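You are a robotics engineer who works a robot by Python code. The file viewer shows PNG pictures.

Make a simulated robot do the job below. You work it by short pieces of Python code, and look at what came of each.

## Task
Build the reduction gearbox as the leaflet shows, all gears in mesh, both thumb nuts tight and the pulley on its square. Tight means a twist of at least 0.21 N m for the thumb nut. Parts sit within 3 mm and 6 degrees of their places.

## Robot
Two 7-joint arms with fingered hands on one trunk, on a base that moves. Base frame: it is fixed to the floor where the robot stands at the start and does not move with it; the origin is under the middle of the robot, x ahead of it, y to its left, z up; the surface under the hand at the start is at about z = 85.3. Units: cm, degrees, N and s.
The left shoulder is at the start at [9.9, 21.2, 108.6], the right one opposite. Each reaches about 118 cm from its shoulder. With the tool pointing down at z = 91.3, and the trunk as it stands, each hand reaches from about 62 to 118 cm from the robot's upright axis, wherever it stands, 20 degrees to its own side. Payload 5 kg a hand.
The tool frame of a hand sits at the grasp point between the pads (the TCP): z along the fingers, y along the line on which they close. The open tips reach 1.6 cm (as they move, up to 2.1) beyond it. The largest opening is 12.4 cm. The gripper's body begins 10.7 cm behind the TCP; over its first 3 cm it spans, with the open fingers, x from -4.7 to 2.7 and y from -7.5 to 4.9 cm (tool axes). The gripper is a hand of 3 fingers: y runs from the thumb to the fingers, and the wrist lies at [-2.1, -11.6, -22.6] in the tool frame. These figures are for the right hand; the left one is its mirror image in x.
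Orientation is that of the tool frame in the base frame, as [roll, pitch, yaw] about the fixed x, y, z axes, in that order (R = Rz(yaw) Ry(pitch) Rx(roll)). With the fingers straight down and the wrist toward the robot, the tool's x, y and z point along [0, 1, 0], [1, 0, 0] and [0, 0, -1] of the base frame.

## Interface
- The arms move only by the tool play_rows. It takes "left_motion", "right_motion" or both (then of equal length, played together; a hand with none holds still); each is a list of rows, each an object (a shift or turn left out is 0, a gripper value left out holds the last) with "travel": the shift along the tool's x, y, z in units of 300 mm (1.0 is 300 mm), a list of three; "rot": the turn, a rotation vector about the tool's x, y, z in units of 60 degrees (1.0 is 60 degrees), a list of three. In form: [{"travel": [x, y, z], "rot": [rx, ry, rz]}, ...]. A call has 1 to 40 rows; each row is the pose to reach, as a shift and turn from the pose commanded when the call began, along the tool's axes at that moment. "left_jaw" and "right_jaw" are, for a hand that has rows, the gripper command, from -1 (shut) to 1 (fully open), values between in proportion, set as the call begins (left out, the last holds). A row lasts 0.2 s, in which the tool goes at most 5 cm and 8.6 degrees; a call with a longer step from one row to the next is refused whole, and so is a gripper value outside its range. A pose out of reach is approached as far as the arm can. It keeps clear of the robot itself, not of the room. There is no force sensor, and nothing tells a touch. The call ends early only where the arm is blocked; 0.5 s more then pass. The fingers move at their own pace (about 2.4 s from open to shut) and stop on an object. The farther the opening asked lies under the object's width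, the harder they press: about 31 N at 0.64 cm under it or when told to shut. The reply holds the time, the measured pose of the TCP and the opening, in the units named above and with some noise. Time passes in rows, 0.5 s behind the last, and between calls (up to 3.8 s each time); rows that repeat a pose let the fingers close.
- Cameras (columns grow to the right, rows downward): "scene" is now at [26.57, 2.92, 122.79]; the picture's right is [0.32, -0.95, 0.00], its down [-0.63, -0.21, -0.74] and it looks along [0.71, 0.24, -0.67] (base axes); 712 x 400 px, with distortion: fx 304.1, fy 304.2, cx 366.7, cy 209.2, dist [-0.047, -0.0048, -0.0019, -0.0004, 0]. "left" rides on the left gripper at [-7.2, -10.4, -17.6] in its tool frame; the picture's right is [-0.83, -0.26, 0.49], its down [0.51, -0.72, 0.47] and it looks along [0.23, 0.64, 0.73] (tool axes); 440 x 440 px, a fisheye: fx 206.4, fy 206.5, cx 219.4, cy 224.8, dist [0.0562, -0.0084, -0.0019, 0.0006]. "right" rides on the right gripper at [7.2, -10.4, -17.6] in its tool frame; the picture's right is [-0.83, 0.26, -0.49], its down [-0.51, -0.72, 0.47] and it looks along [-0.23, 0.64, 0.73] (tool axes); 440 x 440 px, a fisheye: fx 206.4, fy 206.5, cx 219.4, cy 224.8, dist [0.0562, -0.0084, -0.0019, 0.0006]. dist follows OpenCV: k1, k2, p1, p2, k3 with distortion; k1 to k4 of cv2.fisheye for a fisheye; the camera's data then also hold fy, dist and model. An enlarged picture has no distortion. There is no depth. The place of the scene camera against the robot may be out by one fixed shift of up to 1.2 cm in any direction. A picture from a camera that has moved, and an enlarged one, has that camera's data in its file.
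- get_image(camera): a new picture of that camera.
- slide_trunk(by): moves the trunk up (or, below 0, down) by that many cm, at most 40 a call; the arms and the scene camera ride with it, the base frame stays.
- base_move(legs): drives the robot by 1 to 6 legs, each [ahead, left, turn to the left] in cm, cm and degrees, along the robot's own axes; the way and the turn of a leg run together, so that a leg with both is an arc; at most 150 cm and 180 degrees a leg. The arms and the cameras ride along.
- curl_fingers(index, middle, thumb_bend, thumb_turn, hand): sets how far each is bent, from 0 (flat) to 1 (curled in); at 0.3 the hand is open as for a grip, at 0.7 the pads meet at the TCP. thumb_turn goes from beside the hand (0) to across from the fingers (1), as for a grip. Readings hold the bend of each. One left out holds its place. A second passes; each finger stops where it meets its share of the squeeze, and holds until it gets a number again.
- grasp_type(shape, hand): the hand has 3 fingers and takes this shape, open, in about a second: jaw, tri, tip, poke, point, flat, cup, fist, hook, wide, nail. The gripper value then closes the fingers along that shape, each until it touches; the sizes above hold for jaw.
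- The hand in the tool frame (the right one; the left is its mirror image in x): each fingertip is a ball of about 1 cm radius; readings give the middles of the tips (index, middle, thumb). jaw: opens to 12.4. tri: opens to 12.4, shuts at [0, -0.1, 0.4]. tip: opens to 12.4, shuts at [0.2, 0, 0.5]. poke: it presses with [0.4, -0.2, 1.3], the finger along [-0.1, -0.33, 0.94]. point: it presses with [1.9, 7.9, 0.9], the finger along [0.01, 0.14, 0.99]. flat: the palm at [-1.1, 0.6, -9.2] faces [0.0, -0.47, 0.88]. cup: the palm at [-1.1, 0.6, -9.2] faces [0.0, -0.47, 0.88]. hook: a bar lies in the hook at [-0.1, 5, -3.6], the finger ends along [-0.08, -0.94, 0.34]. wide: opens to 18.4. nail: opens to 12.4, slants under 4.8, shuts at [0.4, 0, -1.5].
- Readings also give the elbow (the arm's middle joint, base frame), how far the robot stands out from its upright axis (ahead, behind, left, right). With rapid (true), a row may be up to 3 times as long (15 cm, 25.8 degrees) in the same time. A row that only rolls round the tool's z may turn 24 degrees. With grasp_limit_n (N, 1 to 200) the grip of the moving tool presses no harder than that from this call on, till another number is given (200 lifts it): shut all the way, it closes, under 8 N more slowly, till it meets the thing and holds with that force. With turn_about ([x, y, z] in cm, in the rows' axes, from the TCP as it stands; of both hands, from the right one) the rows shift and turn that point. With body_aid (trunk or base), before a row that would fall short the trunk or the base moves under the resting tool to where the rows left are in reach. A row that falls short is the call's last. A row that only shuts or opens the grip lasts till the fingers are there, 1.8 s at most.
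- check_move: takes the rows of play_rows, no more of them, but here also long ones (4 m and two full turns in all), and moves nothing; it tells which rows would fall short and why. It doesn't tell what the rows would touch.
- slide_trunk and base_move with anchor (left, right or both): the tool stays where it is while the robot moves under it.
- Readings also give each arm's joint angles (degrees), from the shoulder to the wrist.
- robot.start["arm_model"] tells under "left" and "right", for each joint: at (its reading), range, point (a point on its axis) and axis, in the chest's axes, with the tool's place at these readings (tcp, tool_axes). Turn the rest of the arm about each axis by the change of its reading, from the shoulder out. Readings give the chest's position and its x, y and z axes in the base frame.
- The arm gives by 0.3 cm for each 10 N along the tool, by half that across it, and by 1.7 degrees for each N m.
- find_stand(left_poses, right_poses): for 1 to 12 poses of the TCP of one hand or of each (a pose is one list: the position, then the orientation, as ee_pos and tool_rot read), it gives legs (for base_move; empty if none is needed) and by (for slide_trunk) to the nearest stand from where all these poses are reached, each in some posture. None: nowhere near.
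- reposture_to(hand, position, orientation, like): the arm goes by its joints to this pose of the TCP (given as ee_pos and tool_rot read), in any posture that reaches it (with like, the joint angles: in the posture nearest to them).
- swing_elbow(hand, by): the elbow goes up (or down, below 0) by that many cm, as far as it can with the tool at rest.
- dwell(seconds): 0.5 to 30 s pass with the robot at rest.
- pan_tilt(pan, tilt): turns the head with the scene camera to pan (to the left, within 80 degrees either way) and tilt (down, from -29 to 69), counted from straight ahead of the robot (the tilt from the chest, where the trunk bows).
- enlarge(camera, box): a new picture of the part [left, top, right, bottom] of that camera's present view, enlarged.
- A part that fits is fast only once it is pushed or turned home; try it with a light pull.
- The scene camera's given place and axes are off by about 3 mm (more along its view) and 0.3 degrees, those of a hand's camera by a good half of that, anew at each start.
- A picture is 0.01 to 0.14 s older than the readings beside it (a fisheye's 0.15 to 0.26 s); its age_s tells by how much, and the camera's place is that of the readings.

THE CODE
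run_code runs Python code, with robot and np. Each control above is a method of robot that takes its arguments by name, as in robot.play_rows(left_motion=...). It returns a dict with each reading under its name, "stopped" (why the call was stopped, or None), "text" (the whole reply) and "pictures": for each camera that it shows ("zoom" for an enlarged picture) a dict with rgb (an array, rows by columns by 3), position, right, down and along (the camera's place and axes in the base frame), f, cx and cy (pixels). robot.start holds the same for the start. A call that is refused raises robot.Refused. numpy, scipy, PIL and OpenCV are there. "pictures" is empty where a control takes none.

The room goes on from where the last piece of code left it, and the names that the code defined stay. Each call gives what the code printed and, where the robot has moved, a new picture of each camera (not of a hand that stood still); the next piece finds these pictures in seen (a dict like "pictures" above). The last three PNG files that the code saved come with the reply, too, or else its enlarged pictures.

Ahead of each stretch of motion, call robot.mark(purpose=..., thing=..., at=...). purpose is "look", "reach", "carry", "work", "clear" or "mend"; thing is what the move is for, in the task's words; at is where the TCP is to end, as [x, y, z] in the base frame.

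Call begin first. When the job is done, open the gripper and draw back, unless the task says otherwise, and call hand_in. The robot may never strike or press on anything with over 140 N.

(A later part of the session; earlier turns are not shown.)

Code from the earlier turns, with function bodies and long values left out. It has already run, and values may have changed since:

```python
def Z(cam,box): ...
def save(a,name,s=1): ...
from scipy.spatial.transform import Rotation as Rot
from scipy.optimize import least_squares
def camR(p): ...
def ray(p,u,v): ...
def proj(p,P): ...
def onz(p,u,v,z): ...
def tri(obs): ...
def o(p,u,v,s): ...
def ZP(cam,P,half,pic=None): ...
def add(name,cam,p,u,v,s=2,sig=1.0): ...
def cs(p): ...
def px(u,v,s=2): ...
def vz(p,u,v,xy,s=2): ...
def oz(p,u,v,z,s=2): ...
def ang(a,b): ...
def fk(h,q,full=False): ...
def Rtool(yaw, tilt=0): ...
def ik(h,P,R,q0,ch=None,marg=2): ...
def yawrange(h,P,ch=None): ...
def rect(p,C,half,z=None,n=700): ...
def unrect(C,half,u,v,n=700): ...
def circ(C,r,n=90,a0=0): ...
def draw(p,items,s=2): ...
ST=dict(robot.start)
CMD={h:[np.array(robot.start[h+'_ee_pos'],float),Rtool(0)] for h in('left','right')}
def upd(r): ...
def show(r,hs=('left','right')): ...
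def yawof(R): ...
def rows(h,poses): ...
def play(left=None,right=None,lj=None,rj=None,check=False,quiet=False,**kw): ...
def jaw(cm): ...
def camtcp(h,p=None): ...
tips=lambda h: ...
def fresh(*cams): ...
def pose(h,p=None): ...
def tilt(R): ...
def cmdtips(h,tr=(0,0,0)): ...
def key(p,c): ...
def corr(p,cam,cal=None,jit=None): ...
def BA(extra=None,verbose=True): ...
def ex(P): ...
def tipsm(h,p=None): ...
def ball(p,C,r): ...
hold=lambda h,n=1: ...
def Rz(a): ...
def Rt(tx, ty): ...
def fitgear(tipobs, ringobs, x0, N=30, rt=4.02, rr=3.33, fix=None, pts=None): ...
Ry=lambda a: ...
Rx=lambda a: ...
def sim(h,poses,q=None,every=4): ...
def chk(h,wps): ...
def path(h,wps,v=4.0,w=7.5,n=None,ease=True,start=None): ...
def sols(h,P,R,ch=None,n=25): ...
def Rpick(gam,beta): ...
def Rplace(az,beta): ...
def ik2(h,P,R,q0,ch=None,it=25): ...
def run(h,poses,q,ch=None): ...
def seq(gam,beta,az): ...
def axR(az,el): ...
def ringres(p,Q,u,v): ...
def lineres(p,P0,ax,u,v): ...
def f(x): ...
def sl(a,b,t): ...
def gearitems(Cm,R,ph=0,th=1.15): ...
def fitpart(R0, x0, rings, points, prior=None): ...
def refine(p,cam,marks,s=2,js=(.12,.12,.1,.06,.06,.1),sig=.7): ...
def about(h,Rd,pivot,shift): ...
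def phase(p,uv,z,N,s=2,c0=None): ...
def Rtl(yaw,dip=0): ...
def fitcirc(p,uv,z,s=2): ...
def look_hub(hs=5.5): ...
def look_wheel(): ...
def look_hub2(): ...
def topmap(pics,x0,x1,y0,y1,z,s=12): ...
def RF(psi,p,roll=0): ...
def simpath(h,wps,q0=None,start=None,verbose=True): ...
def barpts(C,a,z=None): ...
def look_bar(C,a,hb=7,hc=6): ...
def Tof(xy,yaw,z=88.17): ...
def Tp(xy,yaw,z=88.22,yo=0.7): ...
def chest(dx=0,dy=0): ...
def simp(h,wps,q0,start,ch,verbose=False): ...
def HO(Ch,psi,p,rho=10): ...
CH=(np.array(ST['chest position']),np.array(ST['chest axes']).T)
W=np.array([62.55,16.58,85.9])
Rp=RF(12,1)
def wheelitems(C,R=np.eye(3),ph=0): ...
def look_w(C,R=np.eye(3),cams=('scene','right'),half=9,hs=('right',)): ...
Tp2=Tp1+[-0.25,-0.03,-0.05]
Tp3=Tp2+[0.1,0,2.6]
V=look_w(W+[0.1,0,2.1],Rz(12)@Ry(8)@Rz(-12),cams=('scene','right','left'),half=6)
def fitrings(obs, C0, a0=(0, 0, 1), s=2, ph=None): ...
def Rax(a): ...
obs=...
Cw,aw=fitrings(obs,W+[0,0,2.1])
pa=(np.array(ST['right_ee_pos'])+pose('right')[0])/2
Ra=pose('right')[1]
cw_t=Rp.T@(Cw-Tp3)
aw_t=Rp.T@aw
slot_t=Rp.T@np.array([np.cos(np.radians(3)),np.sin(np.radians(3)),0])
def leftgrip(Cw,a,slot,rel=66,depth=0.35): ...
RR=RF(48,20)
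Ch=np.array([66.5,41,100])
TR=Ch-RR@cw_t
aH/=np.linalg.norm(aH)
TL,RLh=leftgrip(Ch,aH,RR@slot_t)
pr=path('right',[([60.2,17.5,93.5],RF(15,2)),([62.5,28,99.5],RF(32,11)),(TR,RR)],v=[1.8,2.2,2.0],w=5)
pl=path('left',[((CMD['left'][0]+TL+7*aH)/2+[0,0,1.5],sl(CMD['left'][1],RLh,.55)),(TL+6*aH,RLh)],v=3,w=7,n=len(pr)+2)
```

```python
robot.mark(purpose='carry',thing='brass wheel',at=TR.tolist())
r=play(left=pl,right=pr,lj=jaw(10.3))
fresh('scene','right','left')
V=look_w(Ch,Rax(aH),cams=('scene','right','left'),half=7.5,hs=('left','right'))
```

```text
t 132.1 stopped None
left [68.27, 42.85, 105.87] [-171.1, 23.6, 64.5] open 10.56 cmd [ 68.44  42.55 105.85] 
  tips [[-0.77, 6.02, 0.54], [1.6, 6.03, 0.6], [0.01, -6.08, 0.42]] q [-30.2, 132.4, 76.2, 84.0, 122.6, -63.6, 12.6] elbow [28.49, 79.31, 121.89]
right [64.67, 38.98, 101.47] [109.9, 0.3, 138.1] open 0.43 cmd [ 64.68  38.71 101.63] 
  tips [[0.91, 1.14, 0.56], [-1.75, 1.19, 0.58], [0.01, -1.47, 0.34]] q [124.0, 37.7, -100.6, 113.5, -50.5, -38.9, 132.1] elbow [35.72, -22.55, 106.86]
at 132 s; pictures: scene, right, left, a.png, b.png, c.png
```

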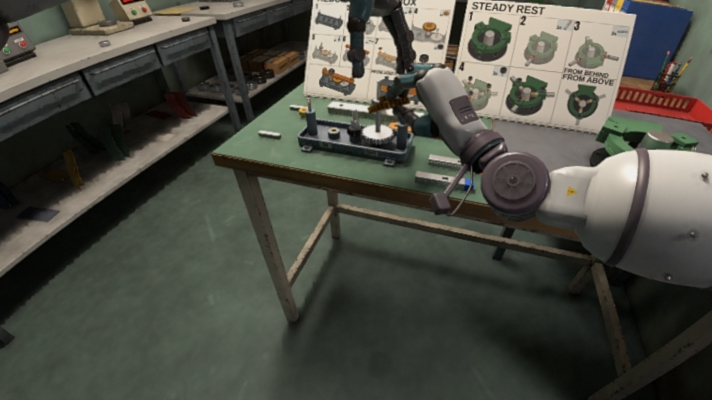

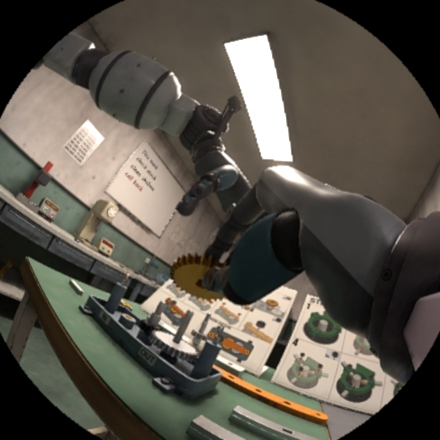

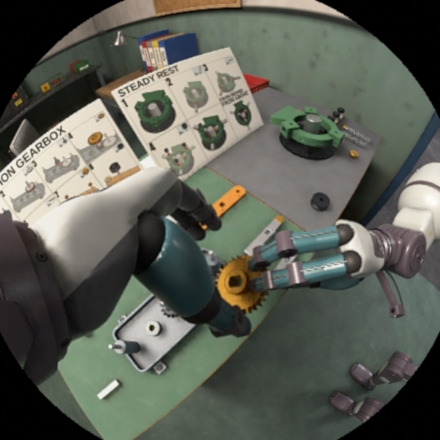

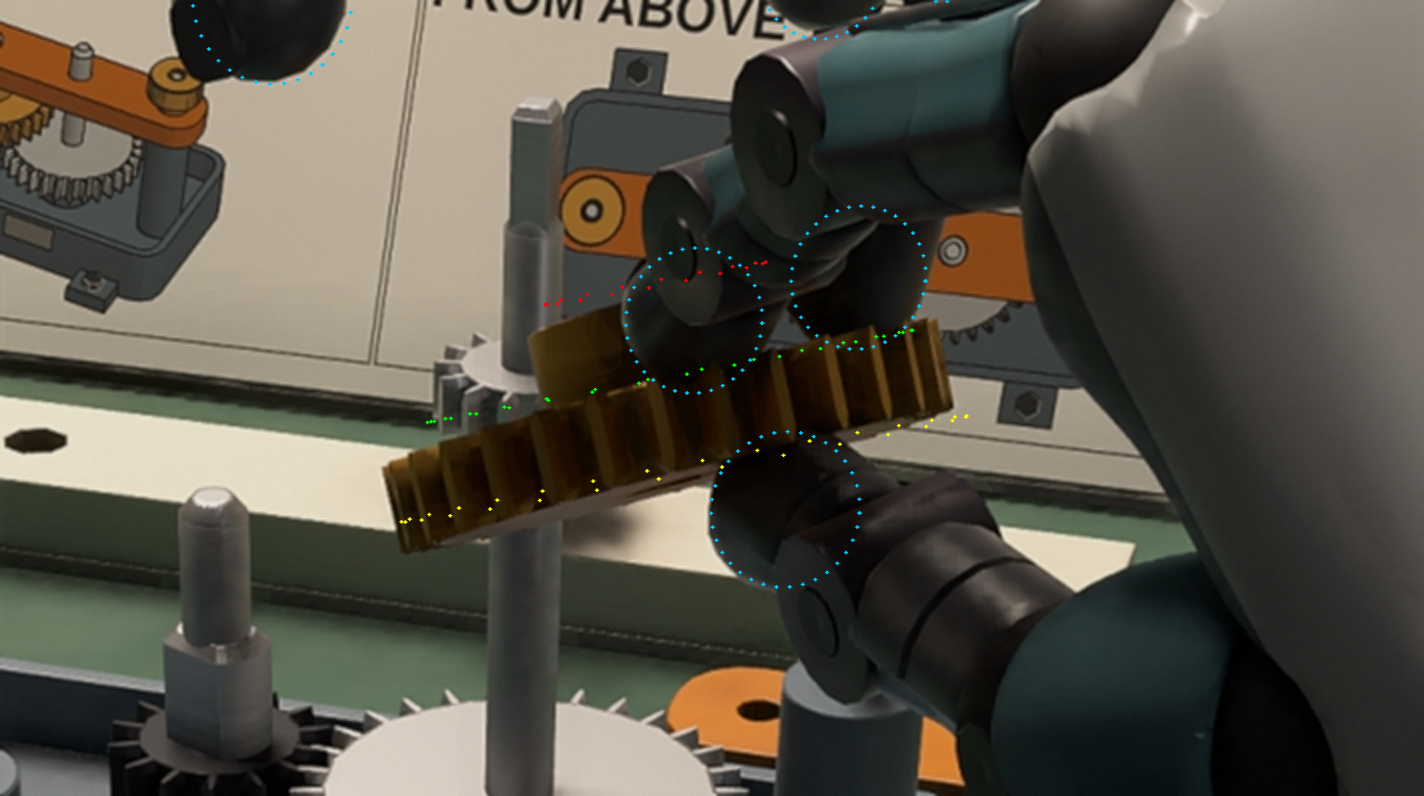

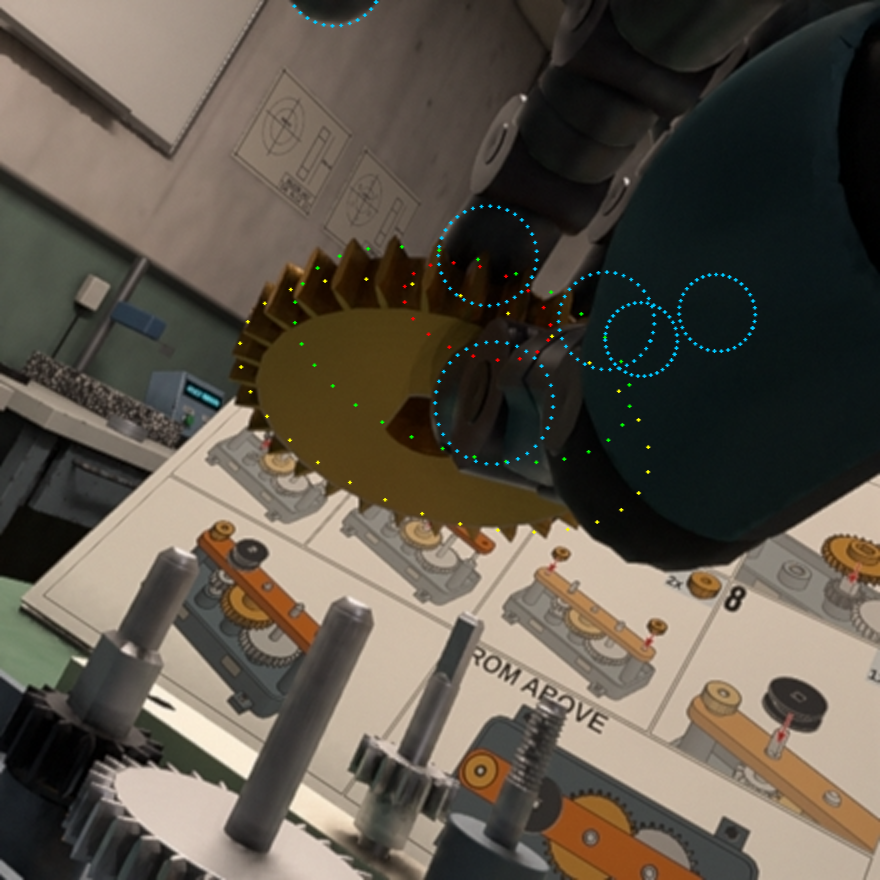

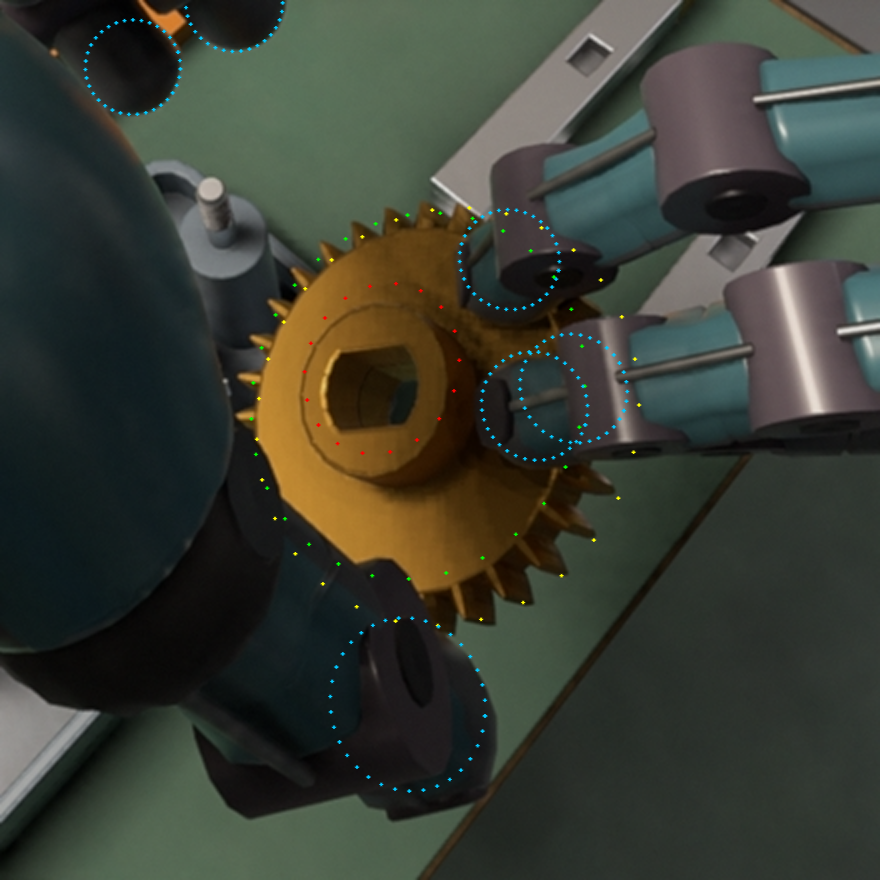

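```python
obs=[(V['scene'],.58,3.92,[(384,466),(450,440),(540,412),(650,382),(775,354),(875,330),(933,320)]),
(V['scene'],-.6,3.92,[(404,552),(951,410)]),
(V['right'],-.62,3.41,[(258,385),(268,345),(310,316),(370,308),(440,314),(272,428),(310,465),(380,503),(460,522),(540,520)]),
(V['left'],.62,3.41,[(258,415),(270,345),(310,280),(370,238),(430,228),(285,500),(420,592),(480,572),(530,530),(555,480)]),
(V['left'],1.85,1.55,[(302,400),(318,345),(360,310),(400,308),(435,340),(447,390),(425,450),(380,478),(330,462)])]
Cw,aw=fitrings(obs,Ch,aH)
def onplane(p,u,v,C,a,z=0,s=2):
    o_,d=ray(p,*px(u,v,s)); return o_+d*np.dot(C+z*a-o_,a)/np.dot(d,a)
ds=[onplane(V['left'],*q_,Cw,aw,1.82)-onplane(V['left'],*p_,Cw,aw,1.82) for p_,q_ in (((404,347),(340,353)),((405,426),(340,432)))]
slot=sum(d/np.linalg.norm(d) for d in ds); slot/=np.linalg.norm(slot); print('slot',slot,'expected',RR@slot_t)
tt=np.array([onplane(V['left'],*q,Cw,aw,.55) for q in [(236,416),(238,378),(251,338),(270,302),(293,269),(321,243),(353,222),(387,208),(422,202)]])-Cw
n_=np.cross(aw,slot); an=np.degrees(np.arctan2(tt@n_,tt@slot)); print(np.linalg.norm(tt,axis=1),an,(an+6)%12-6)
print('left cam pose',pose('left')[0],ST['left_ee_pos'],CMD['left'][0], np.degrees(Rot.from_matrix(pose('left')[1]@CMD['left'][1].T).as_rotvec()))
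print('centre seen by left only',onplane(V['left'],374,391,Cw,aw,1.85)-1.85*aw)
V2=look_w(Cw,Rax(aw),cams=('scene','right','left'),half=7.5,hs=('left','right'))
```

```text
C [66.38 41.13 99.78] axis [0.32 0.37 0.87] tilt 29.3 rms 0.071
slot [ 0.67  0.56 -0.48] expected [ 0.74  0.59 -0.32]
[3.99 4.06 4.03 3.99 3.99 3.96 3.94 3.94 3.92] [  0.61 -10.38 -22.49 -34.53 -46.69 -58.62 -70.9  -82.96 -94.82] [0.61 1.62 1.51 1.47 1.31 1.38 1.1  1.04 1.18]
left cam pose [ 68.23  42.76 105.85] [68.27, 42.85, 105.87] [ 68.44  42.55 105.85] [ 0.   -0.17 -0.06]
centre seen by left only [66.29 41.21 99.79]
at 132 s; pictures: a.png, b.png, c.png
```

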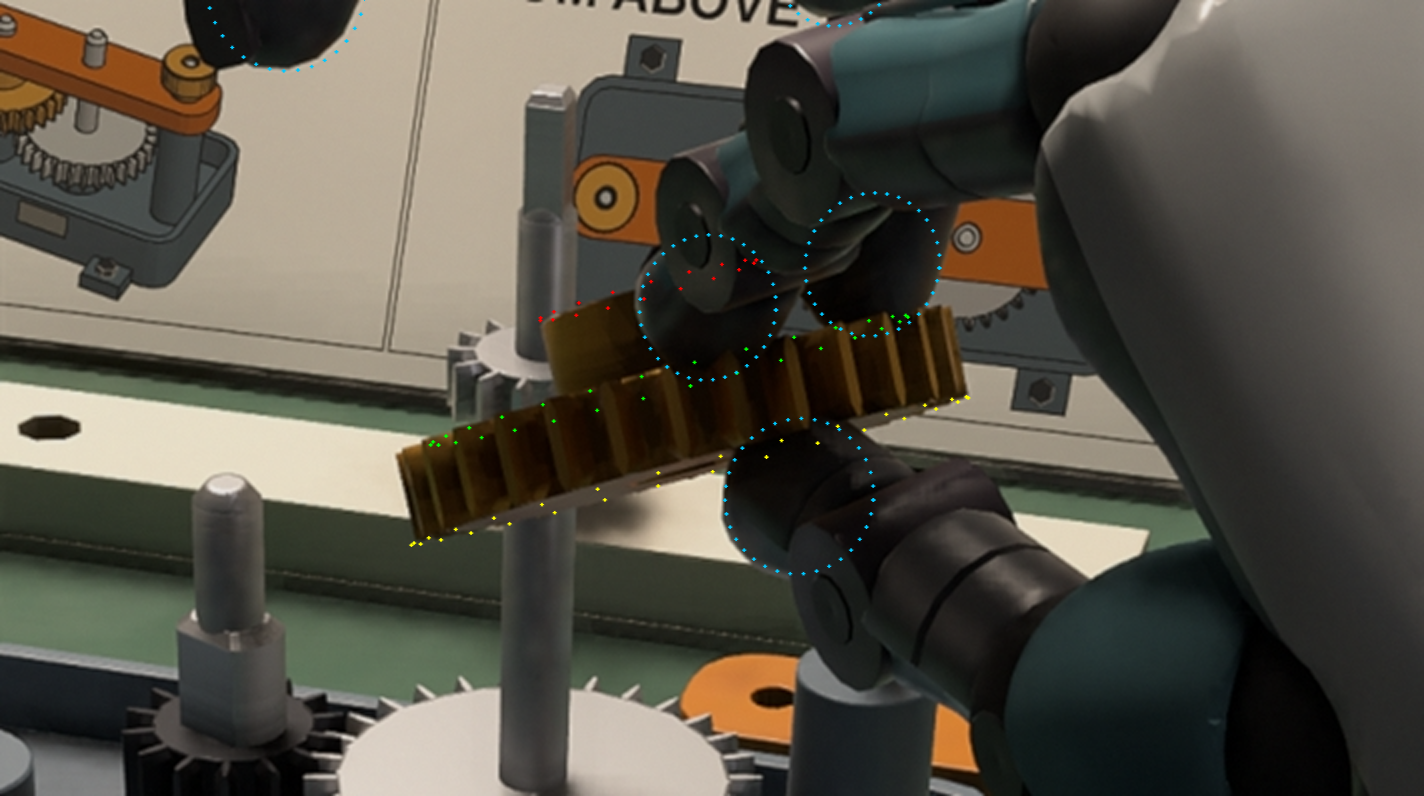

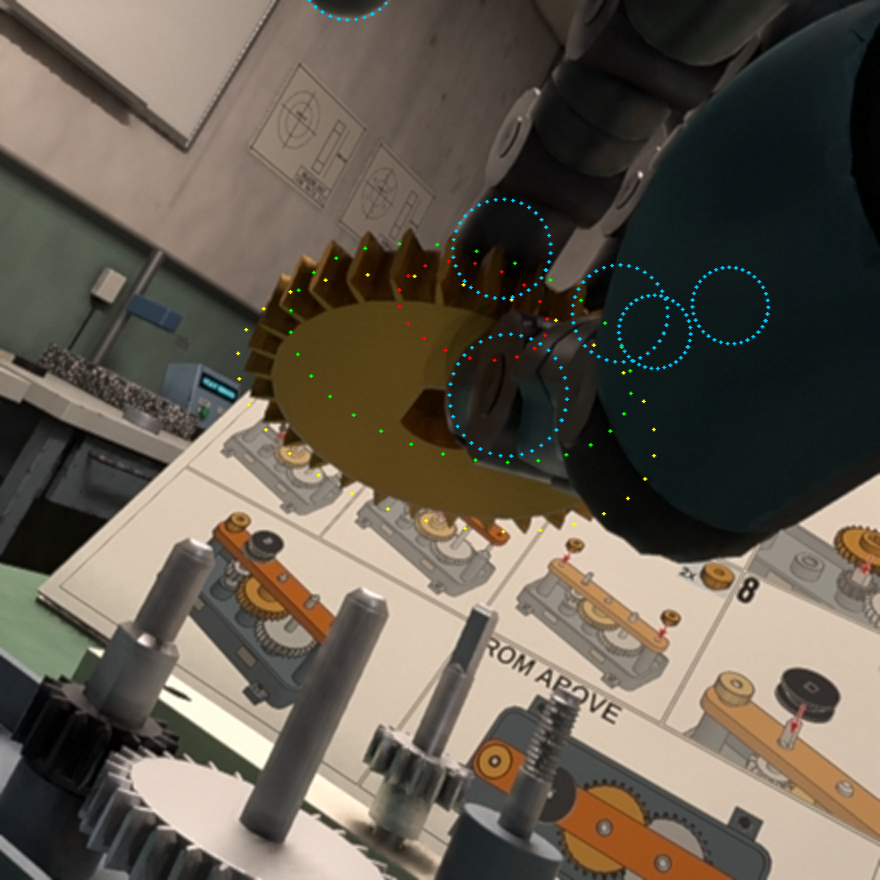

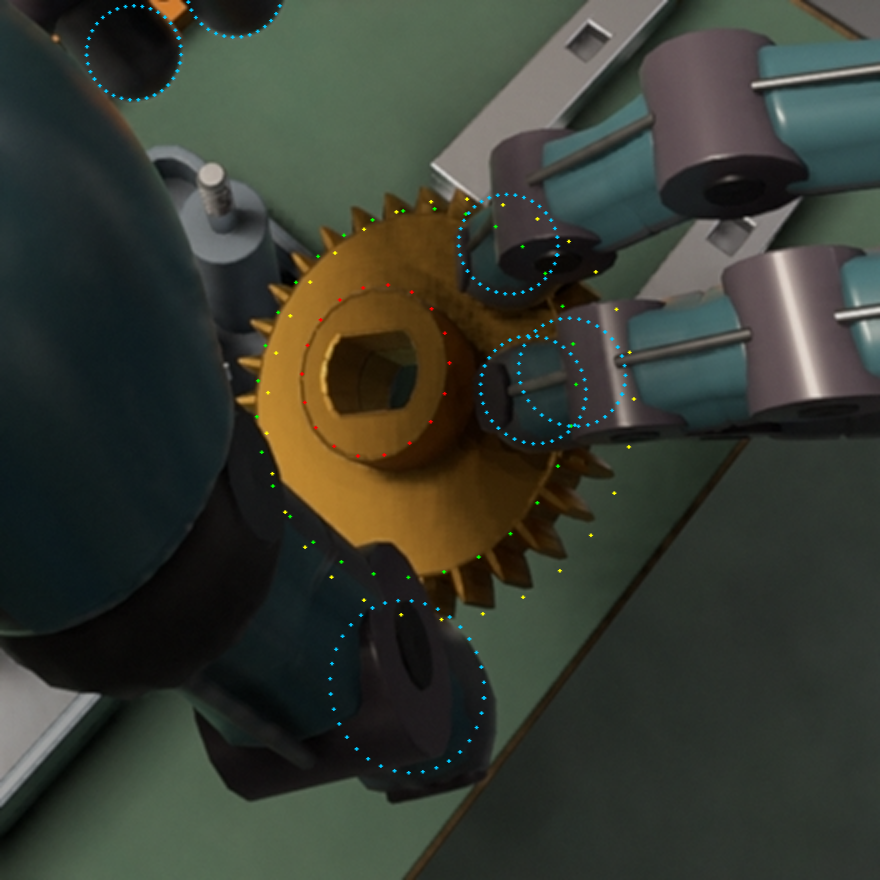

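```python
slot=Rot.from_rotvec(np.radians(1.3)*aw).apply(slot)
Cw=np.array([66.35,41.16,99.78])
TL,RLh=leftgrip(Cw,aw,slot,66,0.28); TLc=TL-np.array([-.17,.22,0])
robot.mark(purpose='reach',thing='brass wheel',at=TL.tolist())
r=play(left=path('left',[(TLc+2.5*aw,RLh),(TLc,RLh)],v=[1.5,.9]))
fresh('scene','right','left')
V=look_w(Cw,Rax(aw),cams=('scene','right','left'),half=7.5,hs=('left',))
d=(tipsm('left')-Cw); print('height',d@aw,'radius',np.linalg.norm(d-np.outer(d@aw,aw),axis=1))
```

```text
t 133.9 stopped None
left [66.56, 41.03, 100.11] [-170.2, 27.9, 68.9] open 10.56 cmd [ 66.6   40.75 100.15] 
  tips [[-0.77, 6.02, 0.54], [1.6, 6.03, 0.6], [0.01, -6.08, 0.42]] q [-33.7, 129.8, 74.9, 90.5, 120.8, -56.4, 19.0] elbow [27.54, 81.07, 119.36]
height [-0.34 -0.41 -0.22] radius [6.24 6.28 5.97]
at 134 s; pictures: scene, left, a.png, b.png, c.png
```

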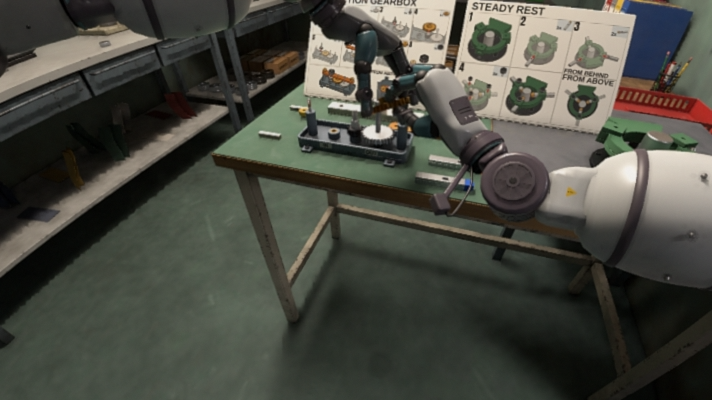

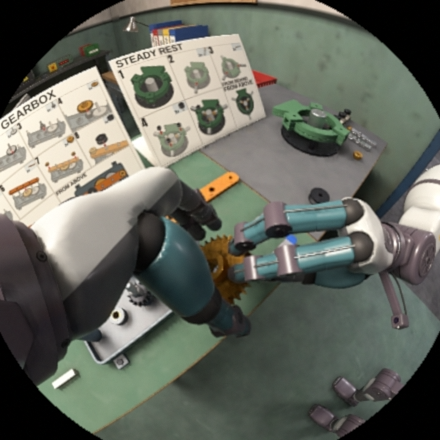

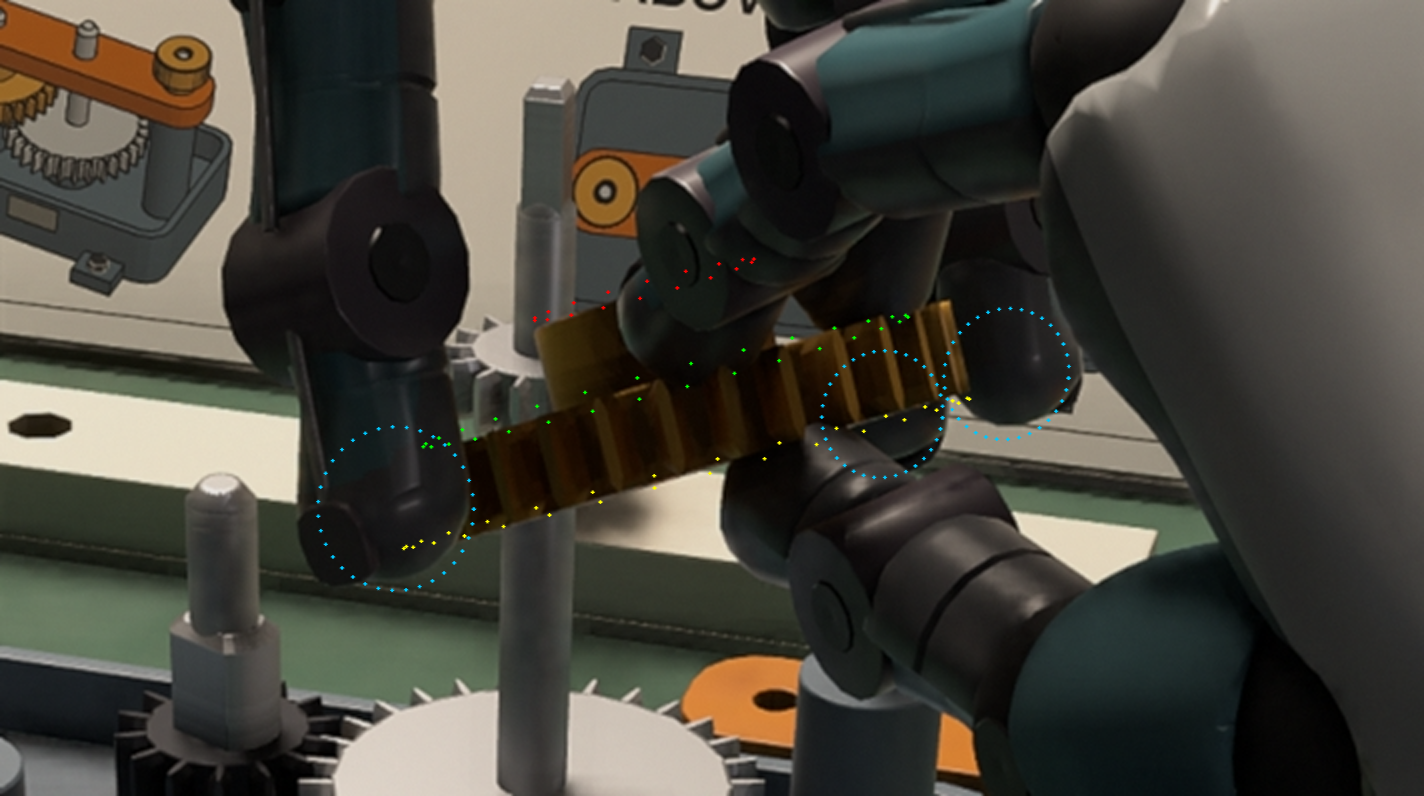

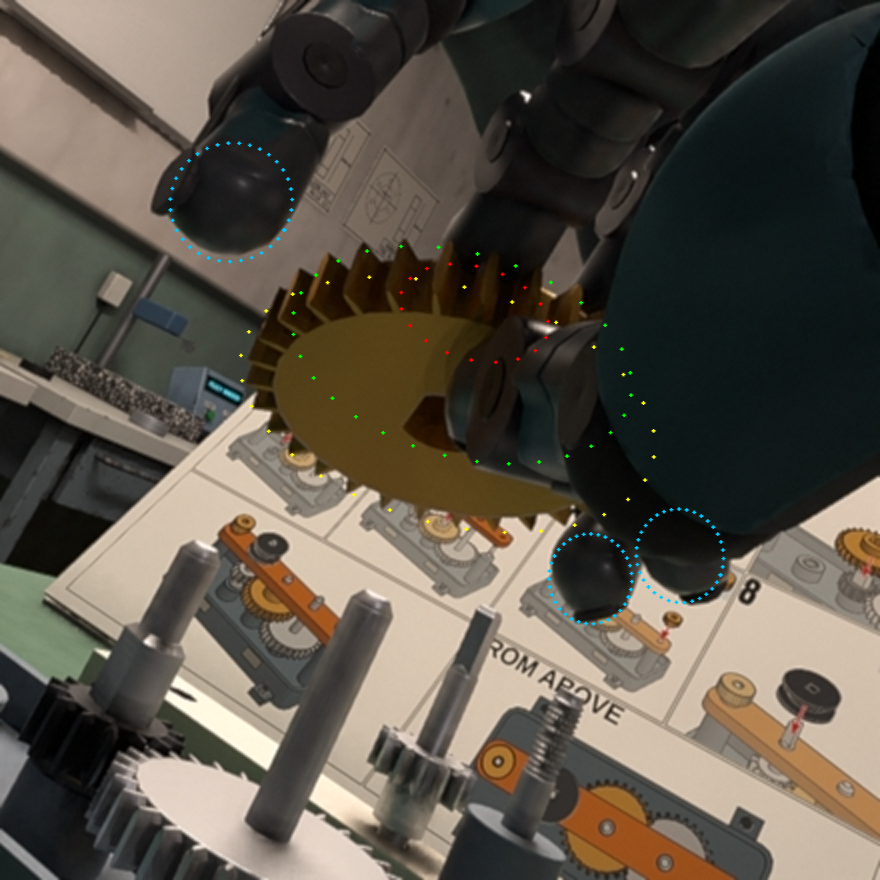

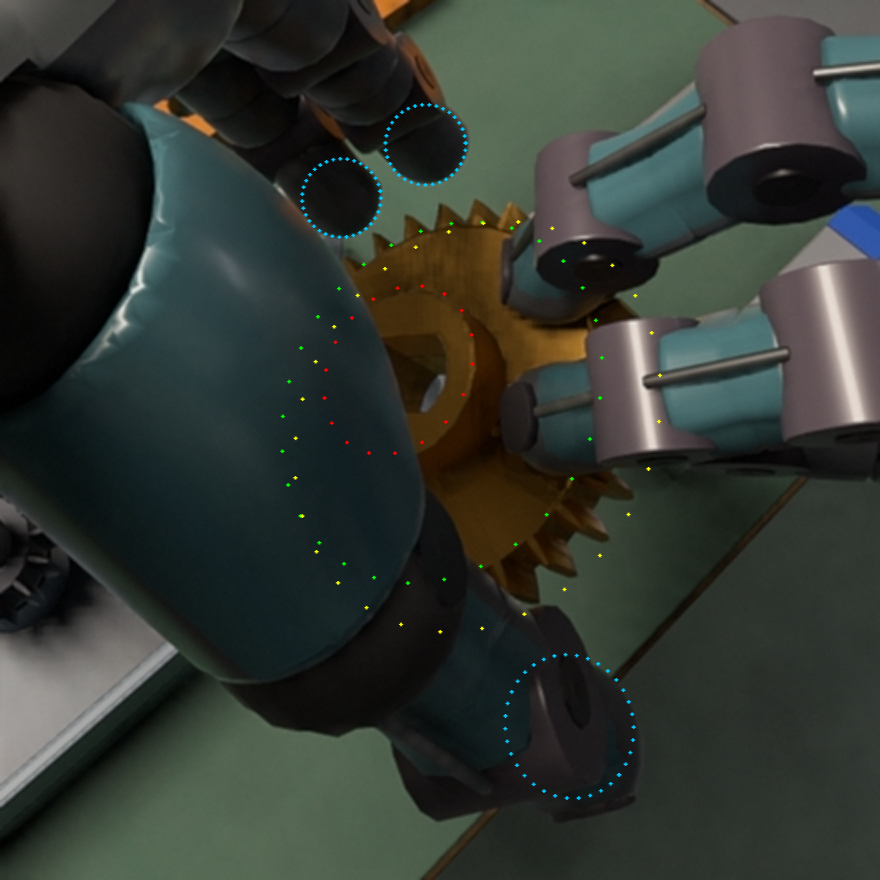

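```python
R2=RLh@Rx(-1.5); T2=TLc-0.07*aw+0.08*RLh[:,1]
r=play(left=path('left',[(T2,R2)],n=2)+[(T2,R2)]*7,lj=-1,grasp_limit_n=26)
fresh('scene','right','left')
V=look_w(Cw,Rax(aw),cams=('scene','right','left'),half=7.5,hs=('left',))
d=(tipsm('left')-Cw); print('height',d@aw,'radius',np.linalg.norm(d-np.outer(d@aw,aw),axis=1)); show(ST,['right'])
```

```text
t 136.2 stopped None
left [66.62, 41.03, 100.11] [-171.7, 27.8, 68.9] open 7.42 cmd [ 66.65  40.69 100.08] 
  tips [[-0.79, 4.72, 0.55], [1.59, 4.72, 0.51], [0.0, -4.83, 0.43]] q [-33.6, 129.1, 74.7, 91.6, 119.9, -54.7, 19.8] elbow [27.13, 81.15, 119.35]
height [-0.05 -0.01 -0.18] radius [5.06 5.16 4.59]
t 136.2 stopped None
right [64.7, 38.98, 101.47] [110.0, 0.2, 138.1] open 0.45 cmd [ 64.68  38.71 101.63] 
  tips [[0.95, 1.19, 0.48], [-1.45, 1.13, 0.55], [0.1, -1.47, 0.38]] q [123.8, 37.7, -100.6, 113.4, -50.7, -38.9, 132.2] elbow [35.72, -22.55, 106.86]
at 136 s; pictures: scene, left, a.png, b.png, c.png
```

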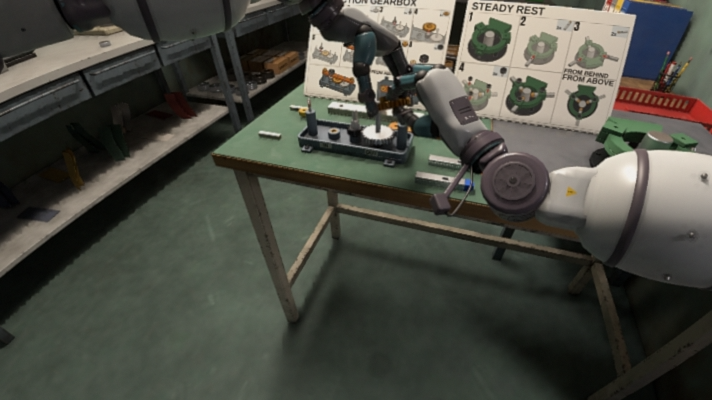

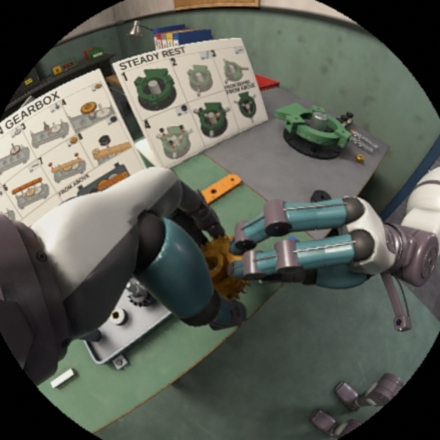

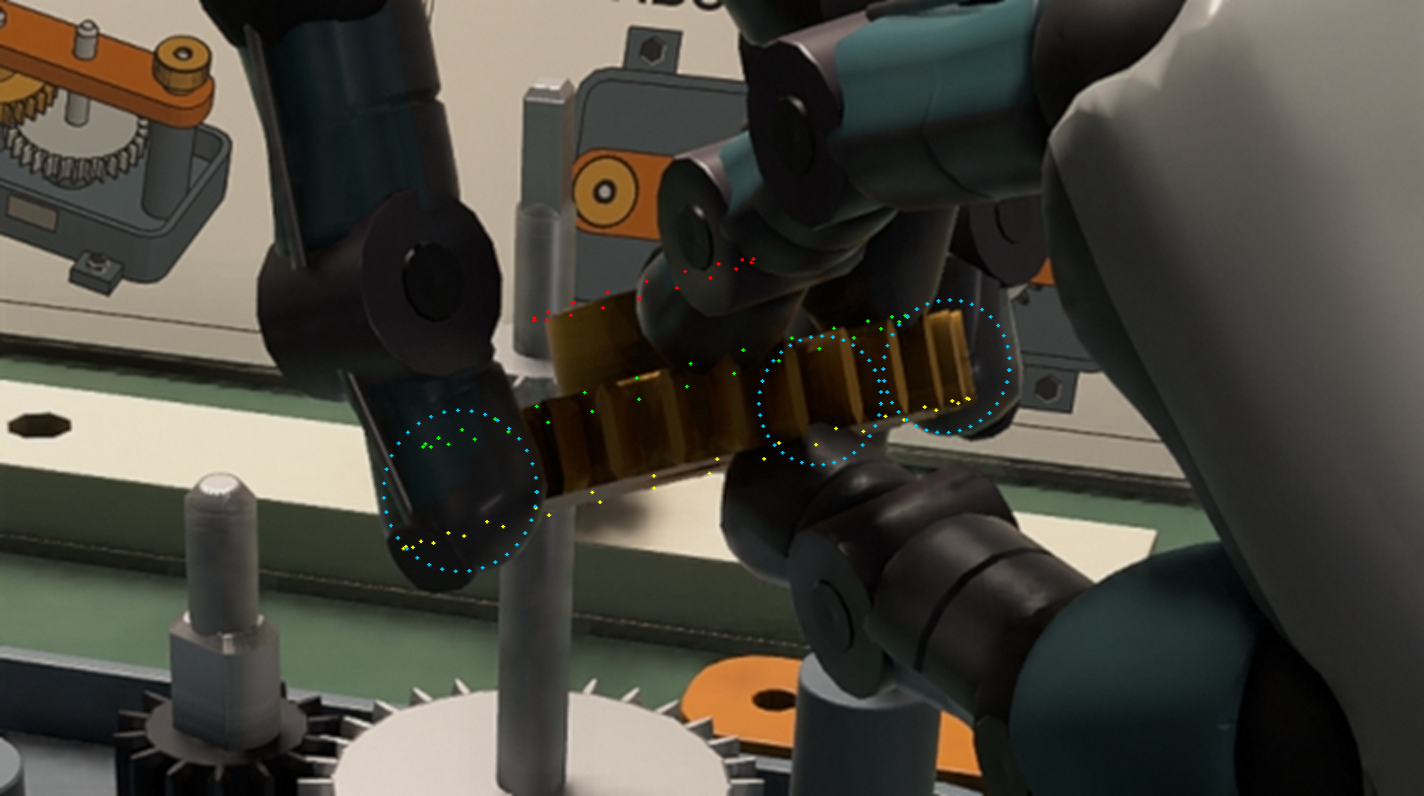

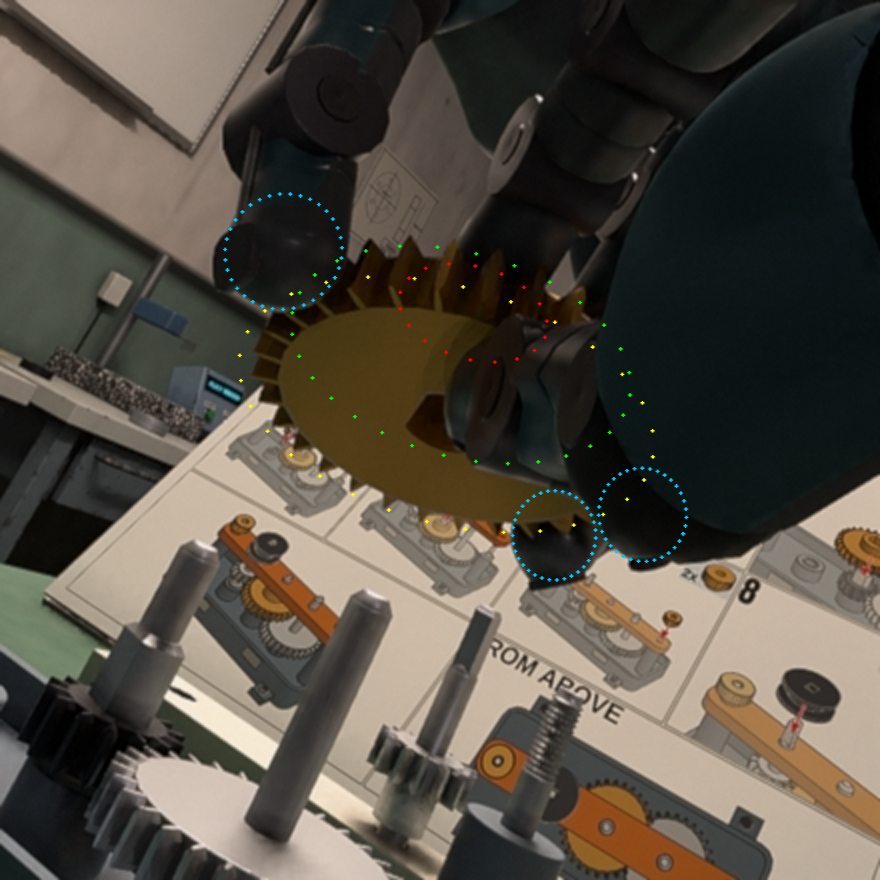

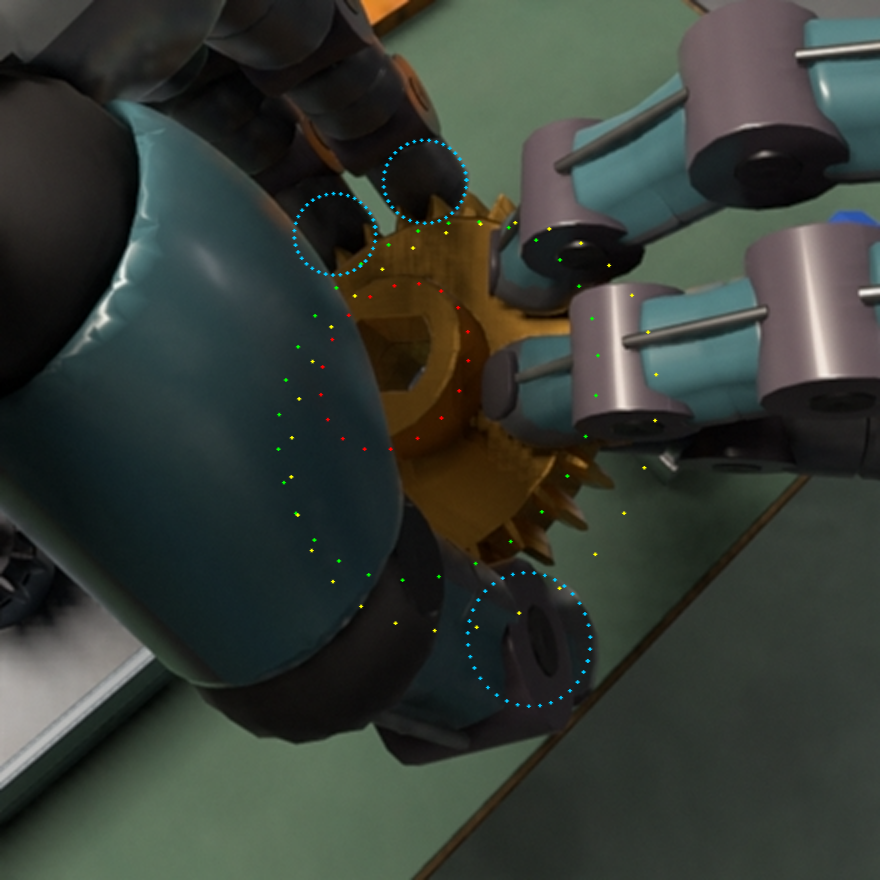

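```python
r=upd(robot.dwell(seconds=0.5)); show(r,['left'])
robot.mark(purpose='clear',thing='brass wheel',at=CMD['right'][0].tolist())
r=play(right=hold('right',3),rj=jaw(2.5)); show(r,['left'])
fresh('scene','right','left')
V=look_w(Cw,Rax(aw),cams=('scene','right','left'),half=7.5,hs=('left',))
```

```text
t 136.7 stopped None
left [66.63, 41.03, 100.11] [-171.6, 27.8, 69.0] open 7.0 cmd [ 66.65  40.69 100.08] 
  tips [[-0.79, 4.48, 0.49], [1.59, 4.42, 0.47], [-0.04, -4.65, 0.33]] q [-33.6, 129.1, 74.7, 91.5, 119.9, -54.8, 19.8] elbow [27.37, 80.96, 119.11]
t 138.4 stopped None
right [64.65, 39.0, 101.52] [110.0, 0.3, 138.2] open 2.77 cmd [ 64.68  38.71 101.63] 
  tips [[0.78, 2.19, 0.49], [-1.63, 2.15, 0.45], [0.16, -2.31, 0.3]] q [123.8, 37.7, -100.5, 113.4, -50.6, -38.9, 132.1] elbow [35.72, -22.55, 106.86]
t 138.4 stopped None
left [66.5, 40.94, 100.03] [-171.6, 27.9, 69.1] open 6.95 cmd [ 66.65  40.69 100.08] 
  tips [[-0.87, 4.4, 0.44], [1.63, 4.64, 0.55], [0.0, -4.66, 0.35]] q [-33.7, 129.1, 74.7, 91.6, 119.9, -54.6, 19.8] elbow [27.05, 81.36, 119.35]
at 138 s; pictures: scene, right, left, a.png, b.png, c.png
```

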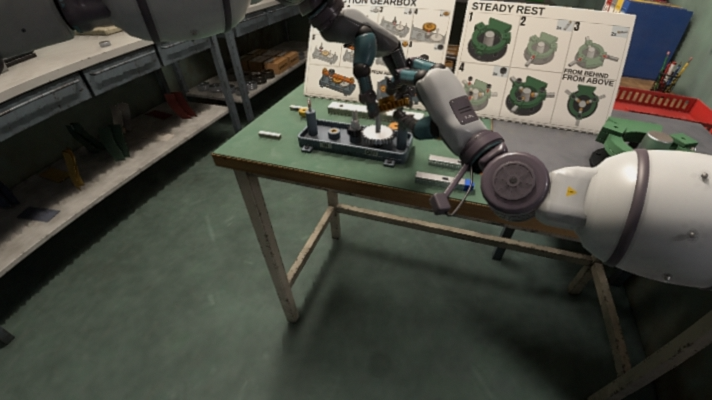

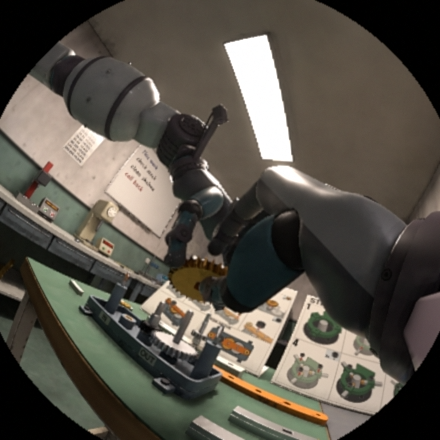

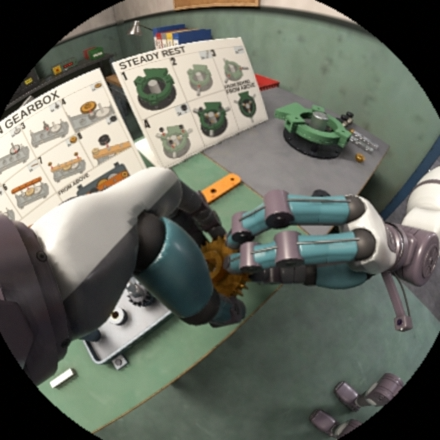

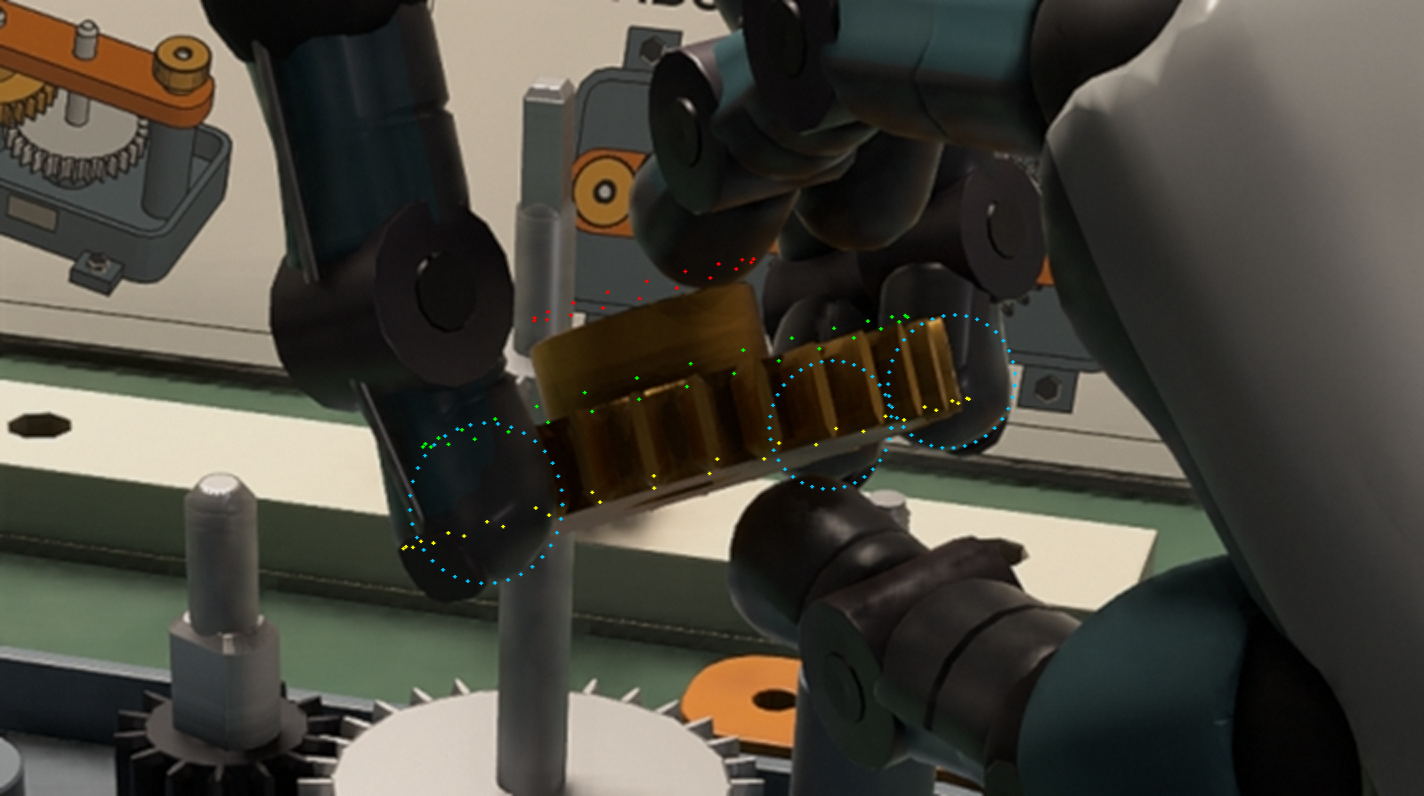

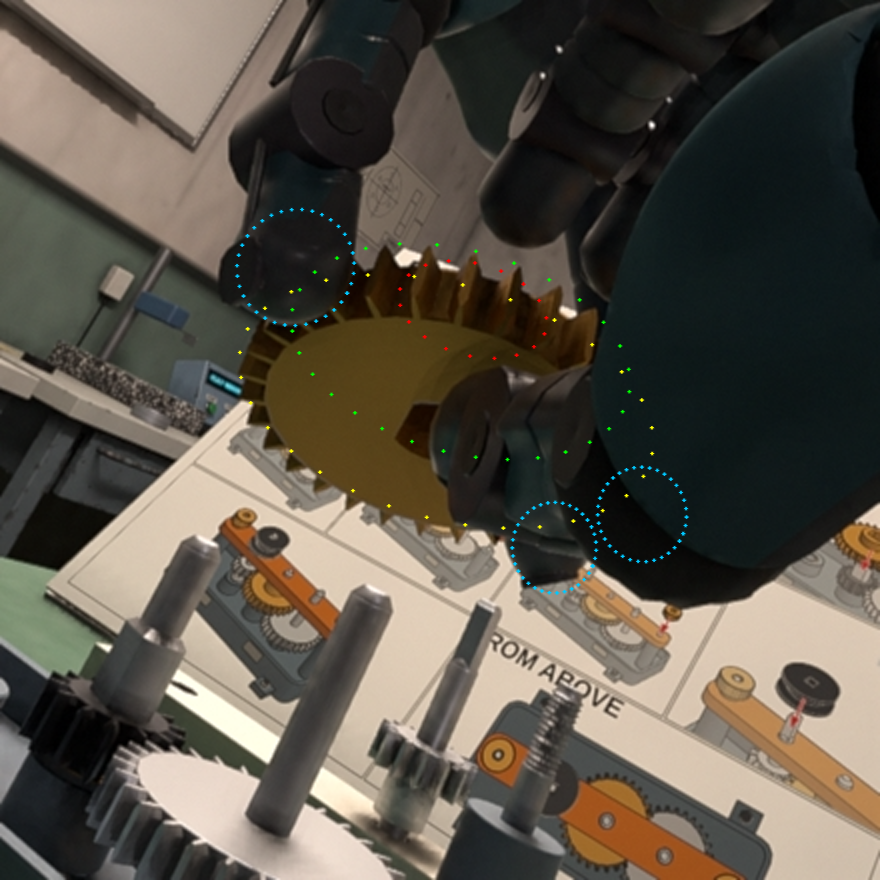

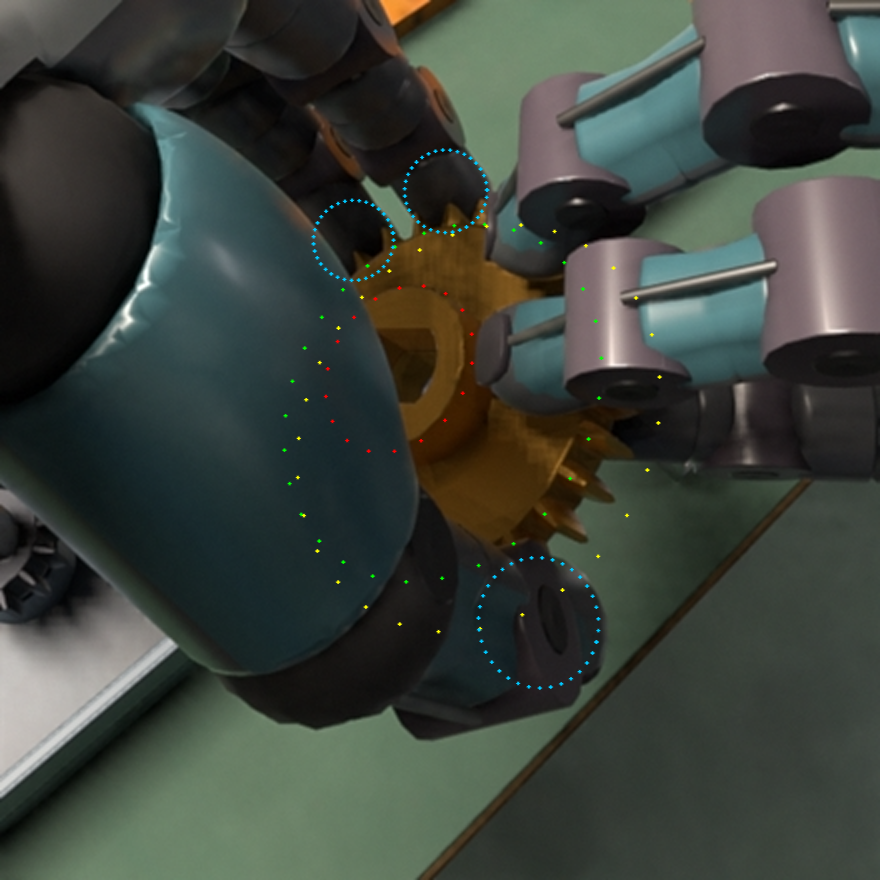

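```python
obs=[(V['scene'],-.6,3.92,[(962,405),(900,418),(800,445)]),(V['scene'],.58,3.92,[(942,318),(865,332),(700,376),(635,394)]),
(V['scene'],1.83,1.56,[(533,345),(600,315),(680,292),(750,283)]),
(V['right'],-.62,3.41,[(266,395),(280,355),(330,325),(400,317),(470,326),(540,355),(280,435),(320,475),(380,510),(440,530)]),
(V['left'],.62,3.41,[(420,240),(470,232),(572,435),(555,478),(520,525)]),
(V['left'],1.85,1.55,[(400,287),(435,292),(458,320),(463,360),(450,405),(425,435)])]
Cw,aw=fitrings(obs,Cw,aw)
ds=onplane(V['left'],378,328,Cw,aw,1.82)-onplane(V['left'],432,329,Cw,aw,1.82); ds/=np.linalg.norm(ds)
tt=np.array([onplane(V['left'],*q,Cw,aw,.55) for q in [(385,228),(452,204),(615,500),(590,538)]])-Cw
n_=np.cross(aw,ds); an=np.degrees(np.arctan2(tt@n_,tt@ds)); print((an+6)%12-6)
Tc,Rc=CMD['left']; cw_t=Rc.T@(Cw-Tc); aw_t=Rc.T@aw; slot_t=Rc.T@ds
print(cw_t,aw_t,slot_t,np.degrees(np.arctan2(slot_t[0],slot_t[1])))
def placepose(C,slotang,cw_t,aw_t,slot_t):
    s_=slot_t-aw_t*np.dot(slot_t,aw_t); s_=s_/np.linalg.norm(s_); A=np.stack([s_,np.cross(aw_t,s_),aw_t],1)
    R=Rz(slotang)@A.T; return np.array(C)-R@cw_t,R
Tpl,Rpl=placepose([74.33,50.88,96.6],70.3,cw_t,aw_t,slot_t); print(Tpl,Rpl,np.degrees(np.arctan2(Rpl[1,1],Rpl[0,1])))
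```

```text
C [66.52 41.13 99.45] axis [0.33 0.4  0.86] tilt 31.1 rms 0.047
[1.04 0.62 2.32 5.03]
[ 0.61 -0.22  0.42] [ 0.03  0.03 -1.  ] [0.86 0.51 0.04] 59.25694025155734
[74.66 50.31 97.01] [[-0.19  0.98  0.02]
 [ 0.98  0.19  0.04]
 [ 0.03  0.03 -1.  ]] 11.022717759770096
at 138 s; pictures: none, as the robot has not moved
```

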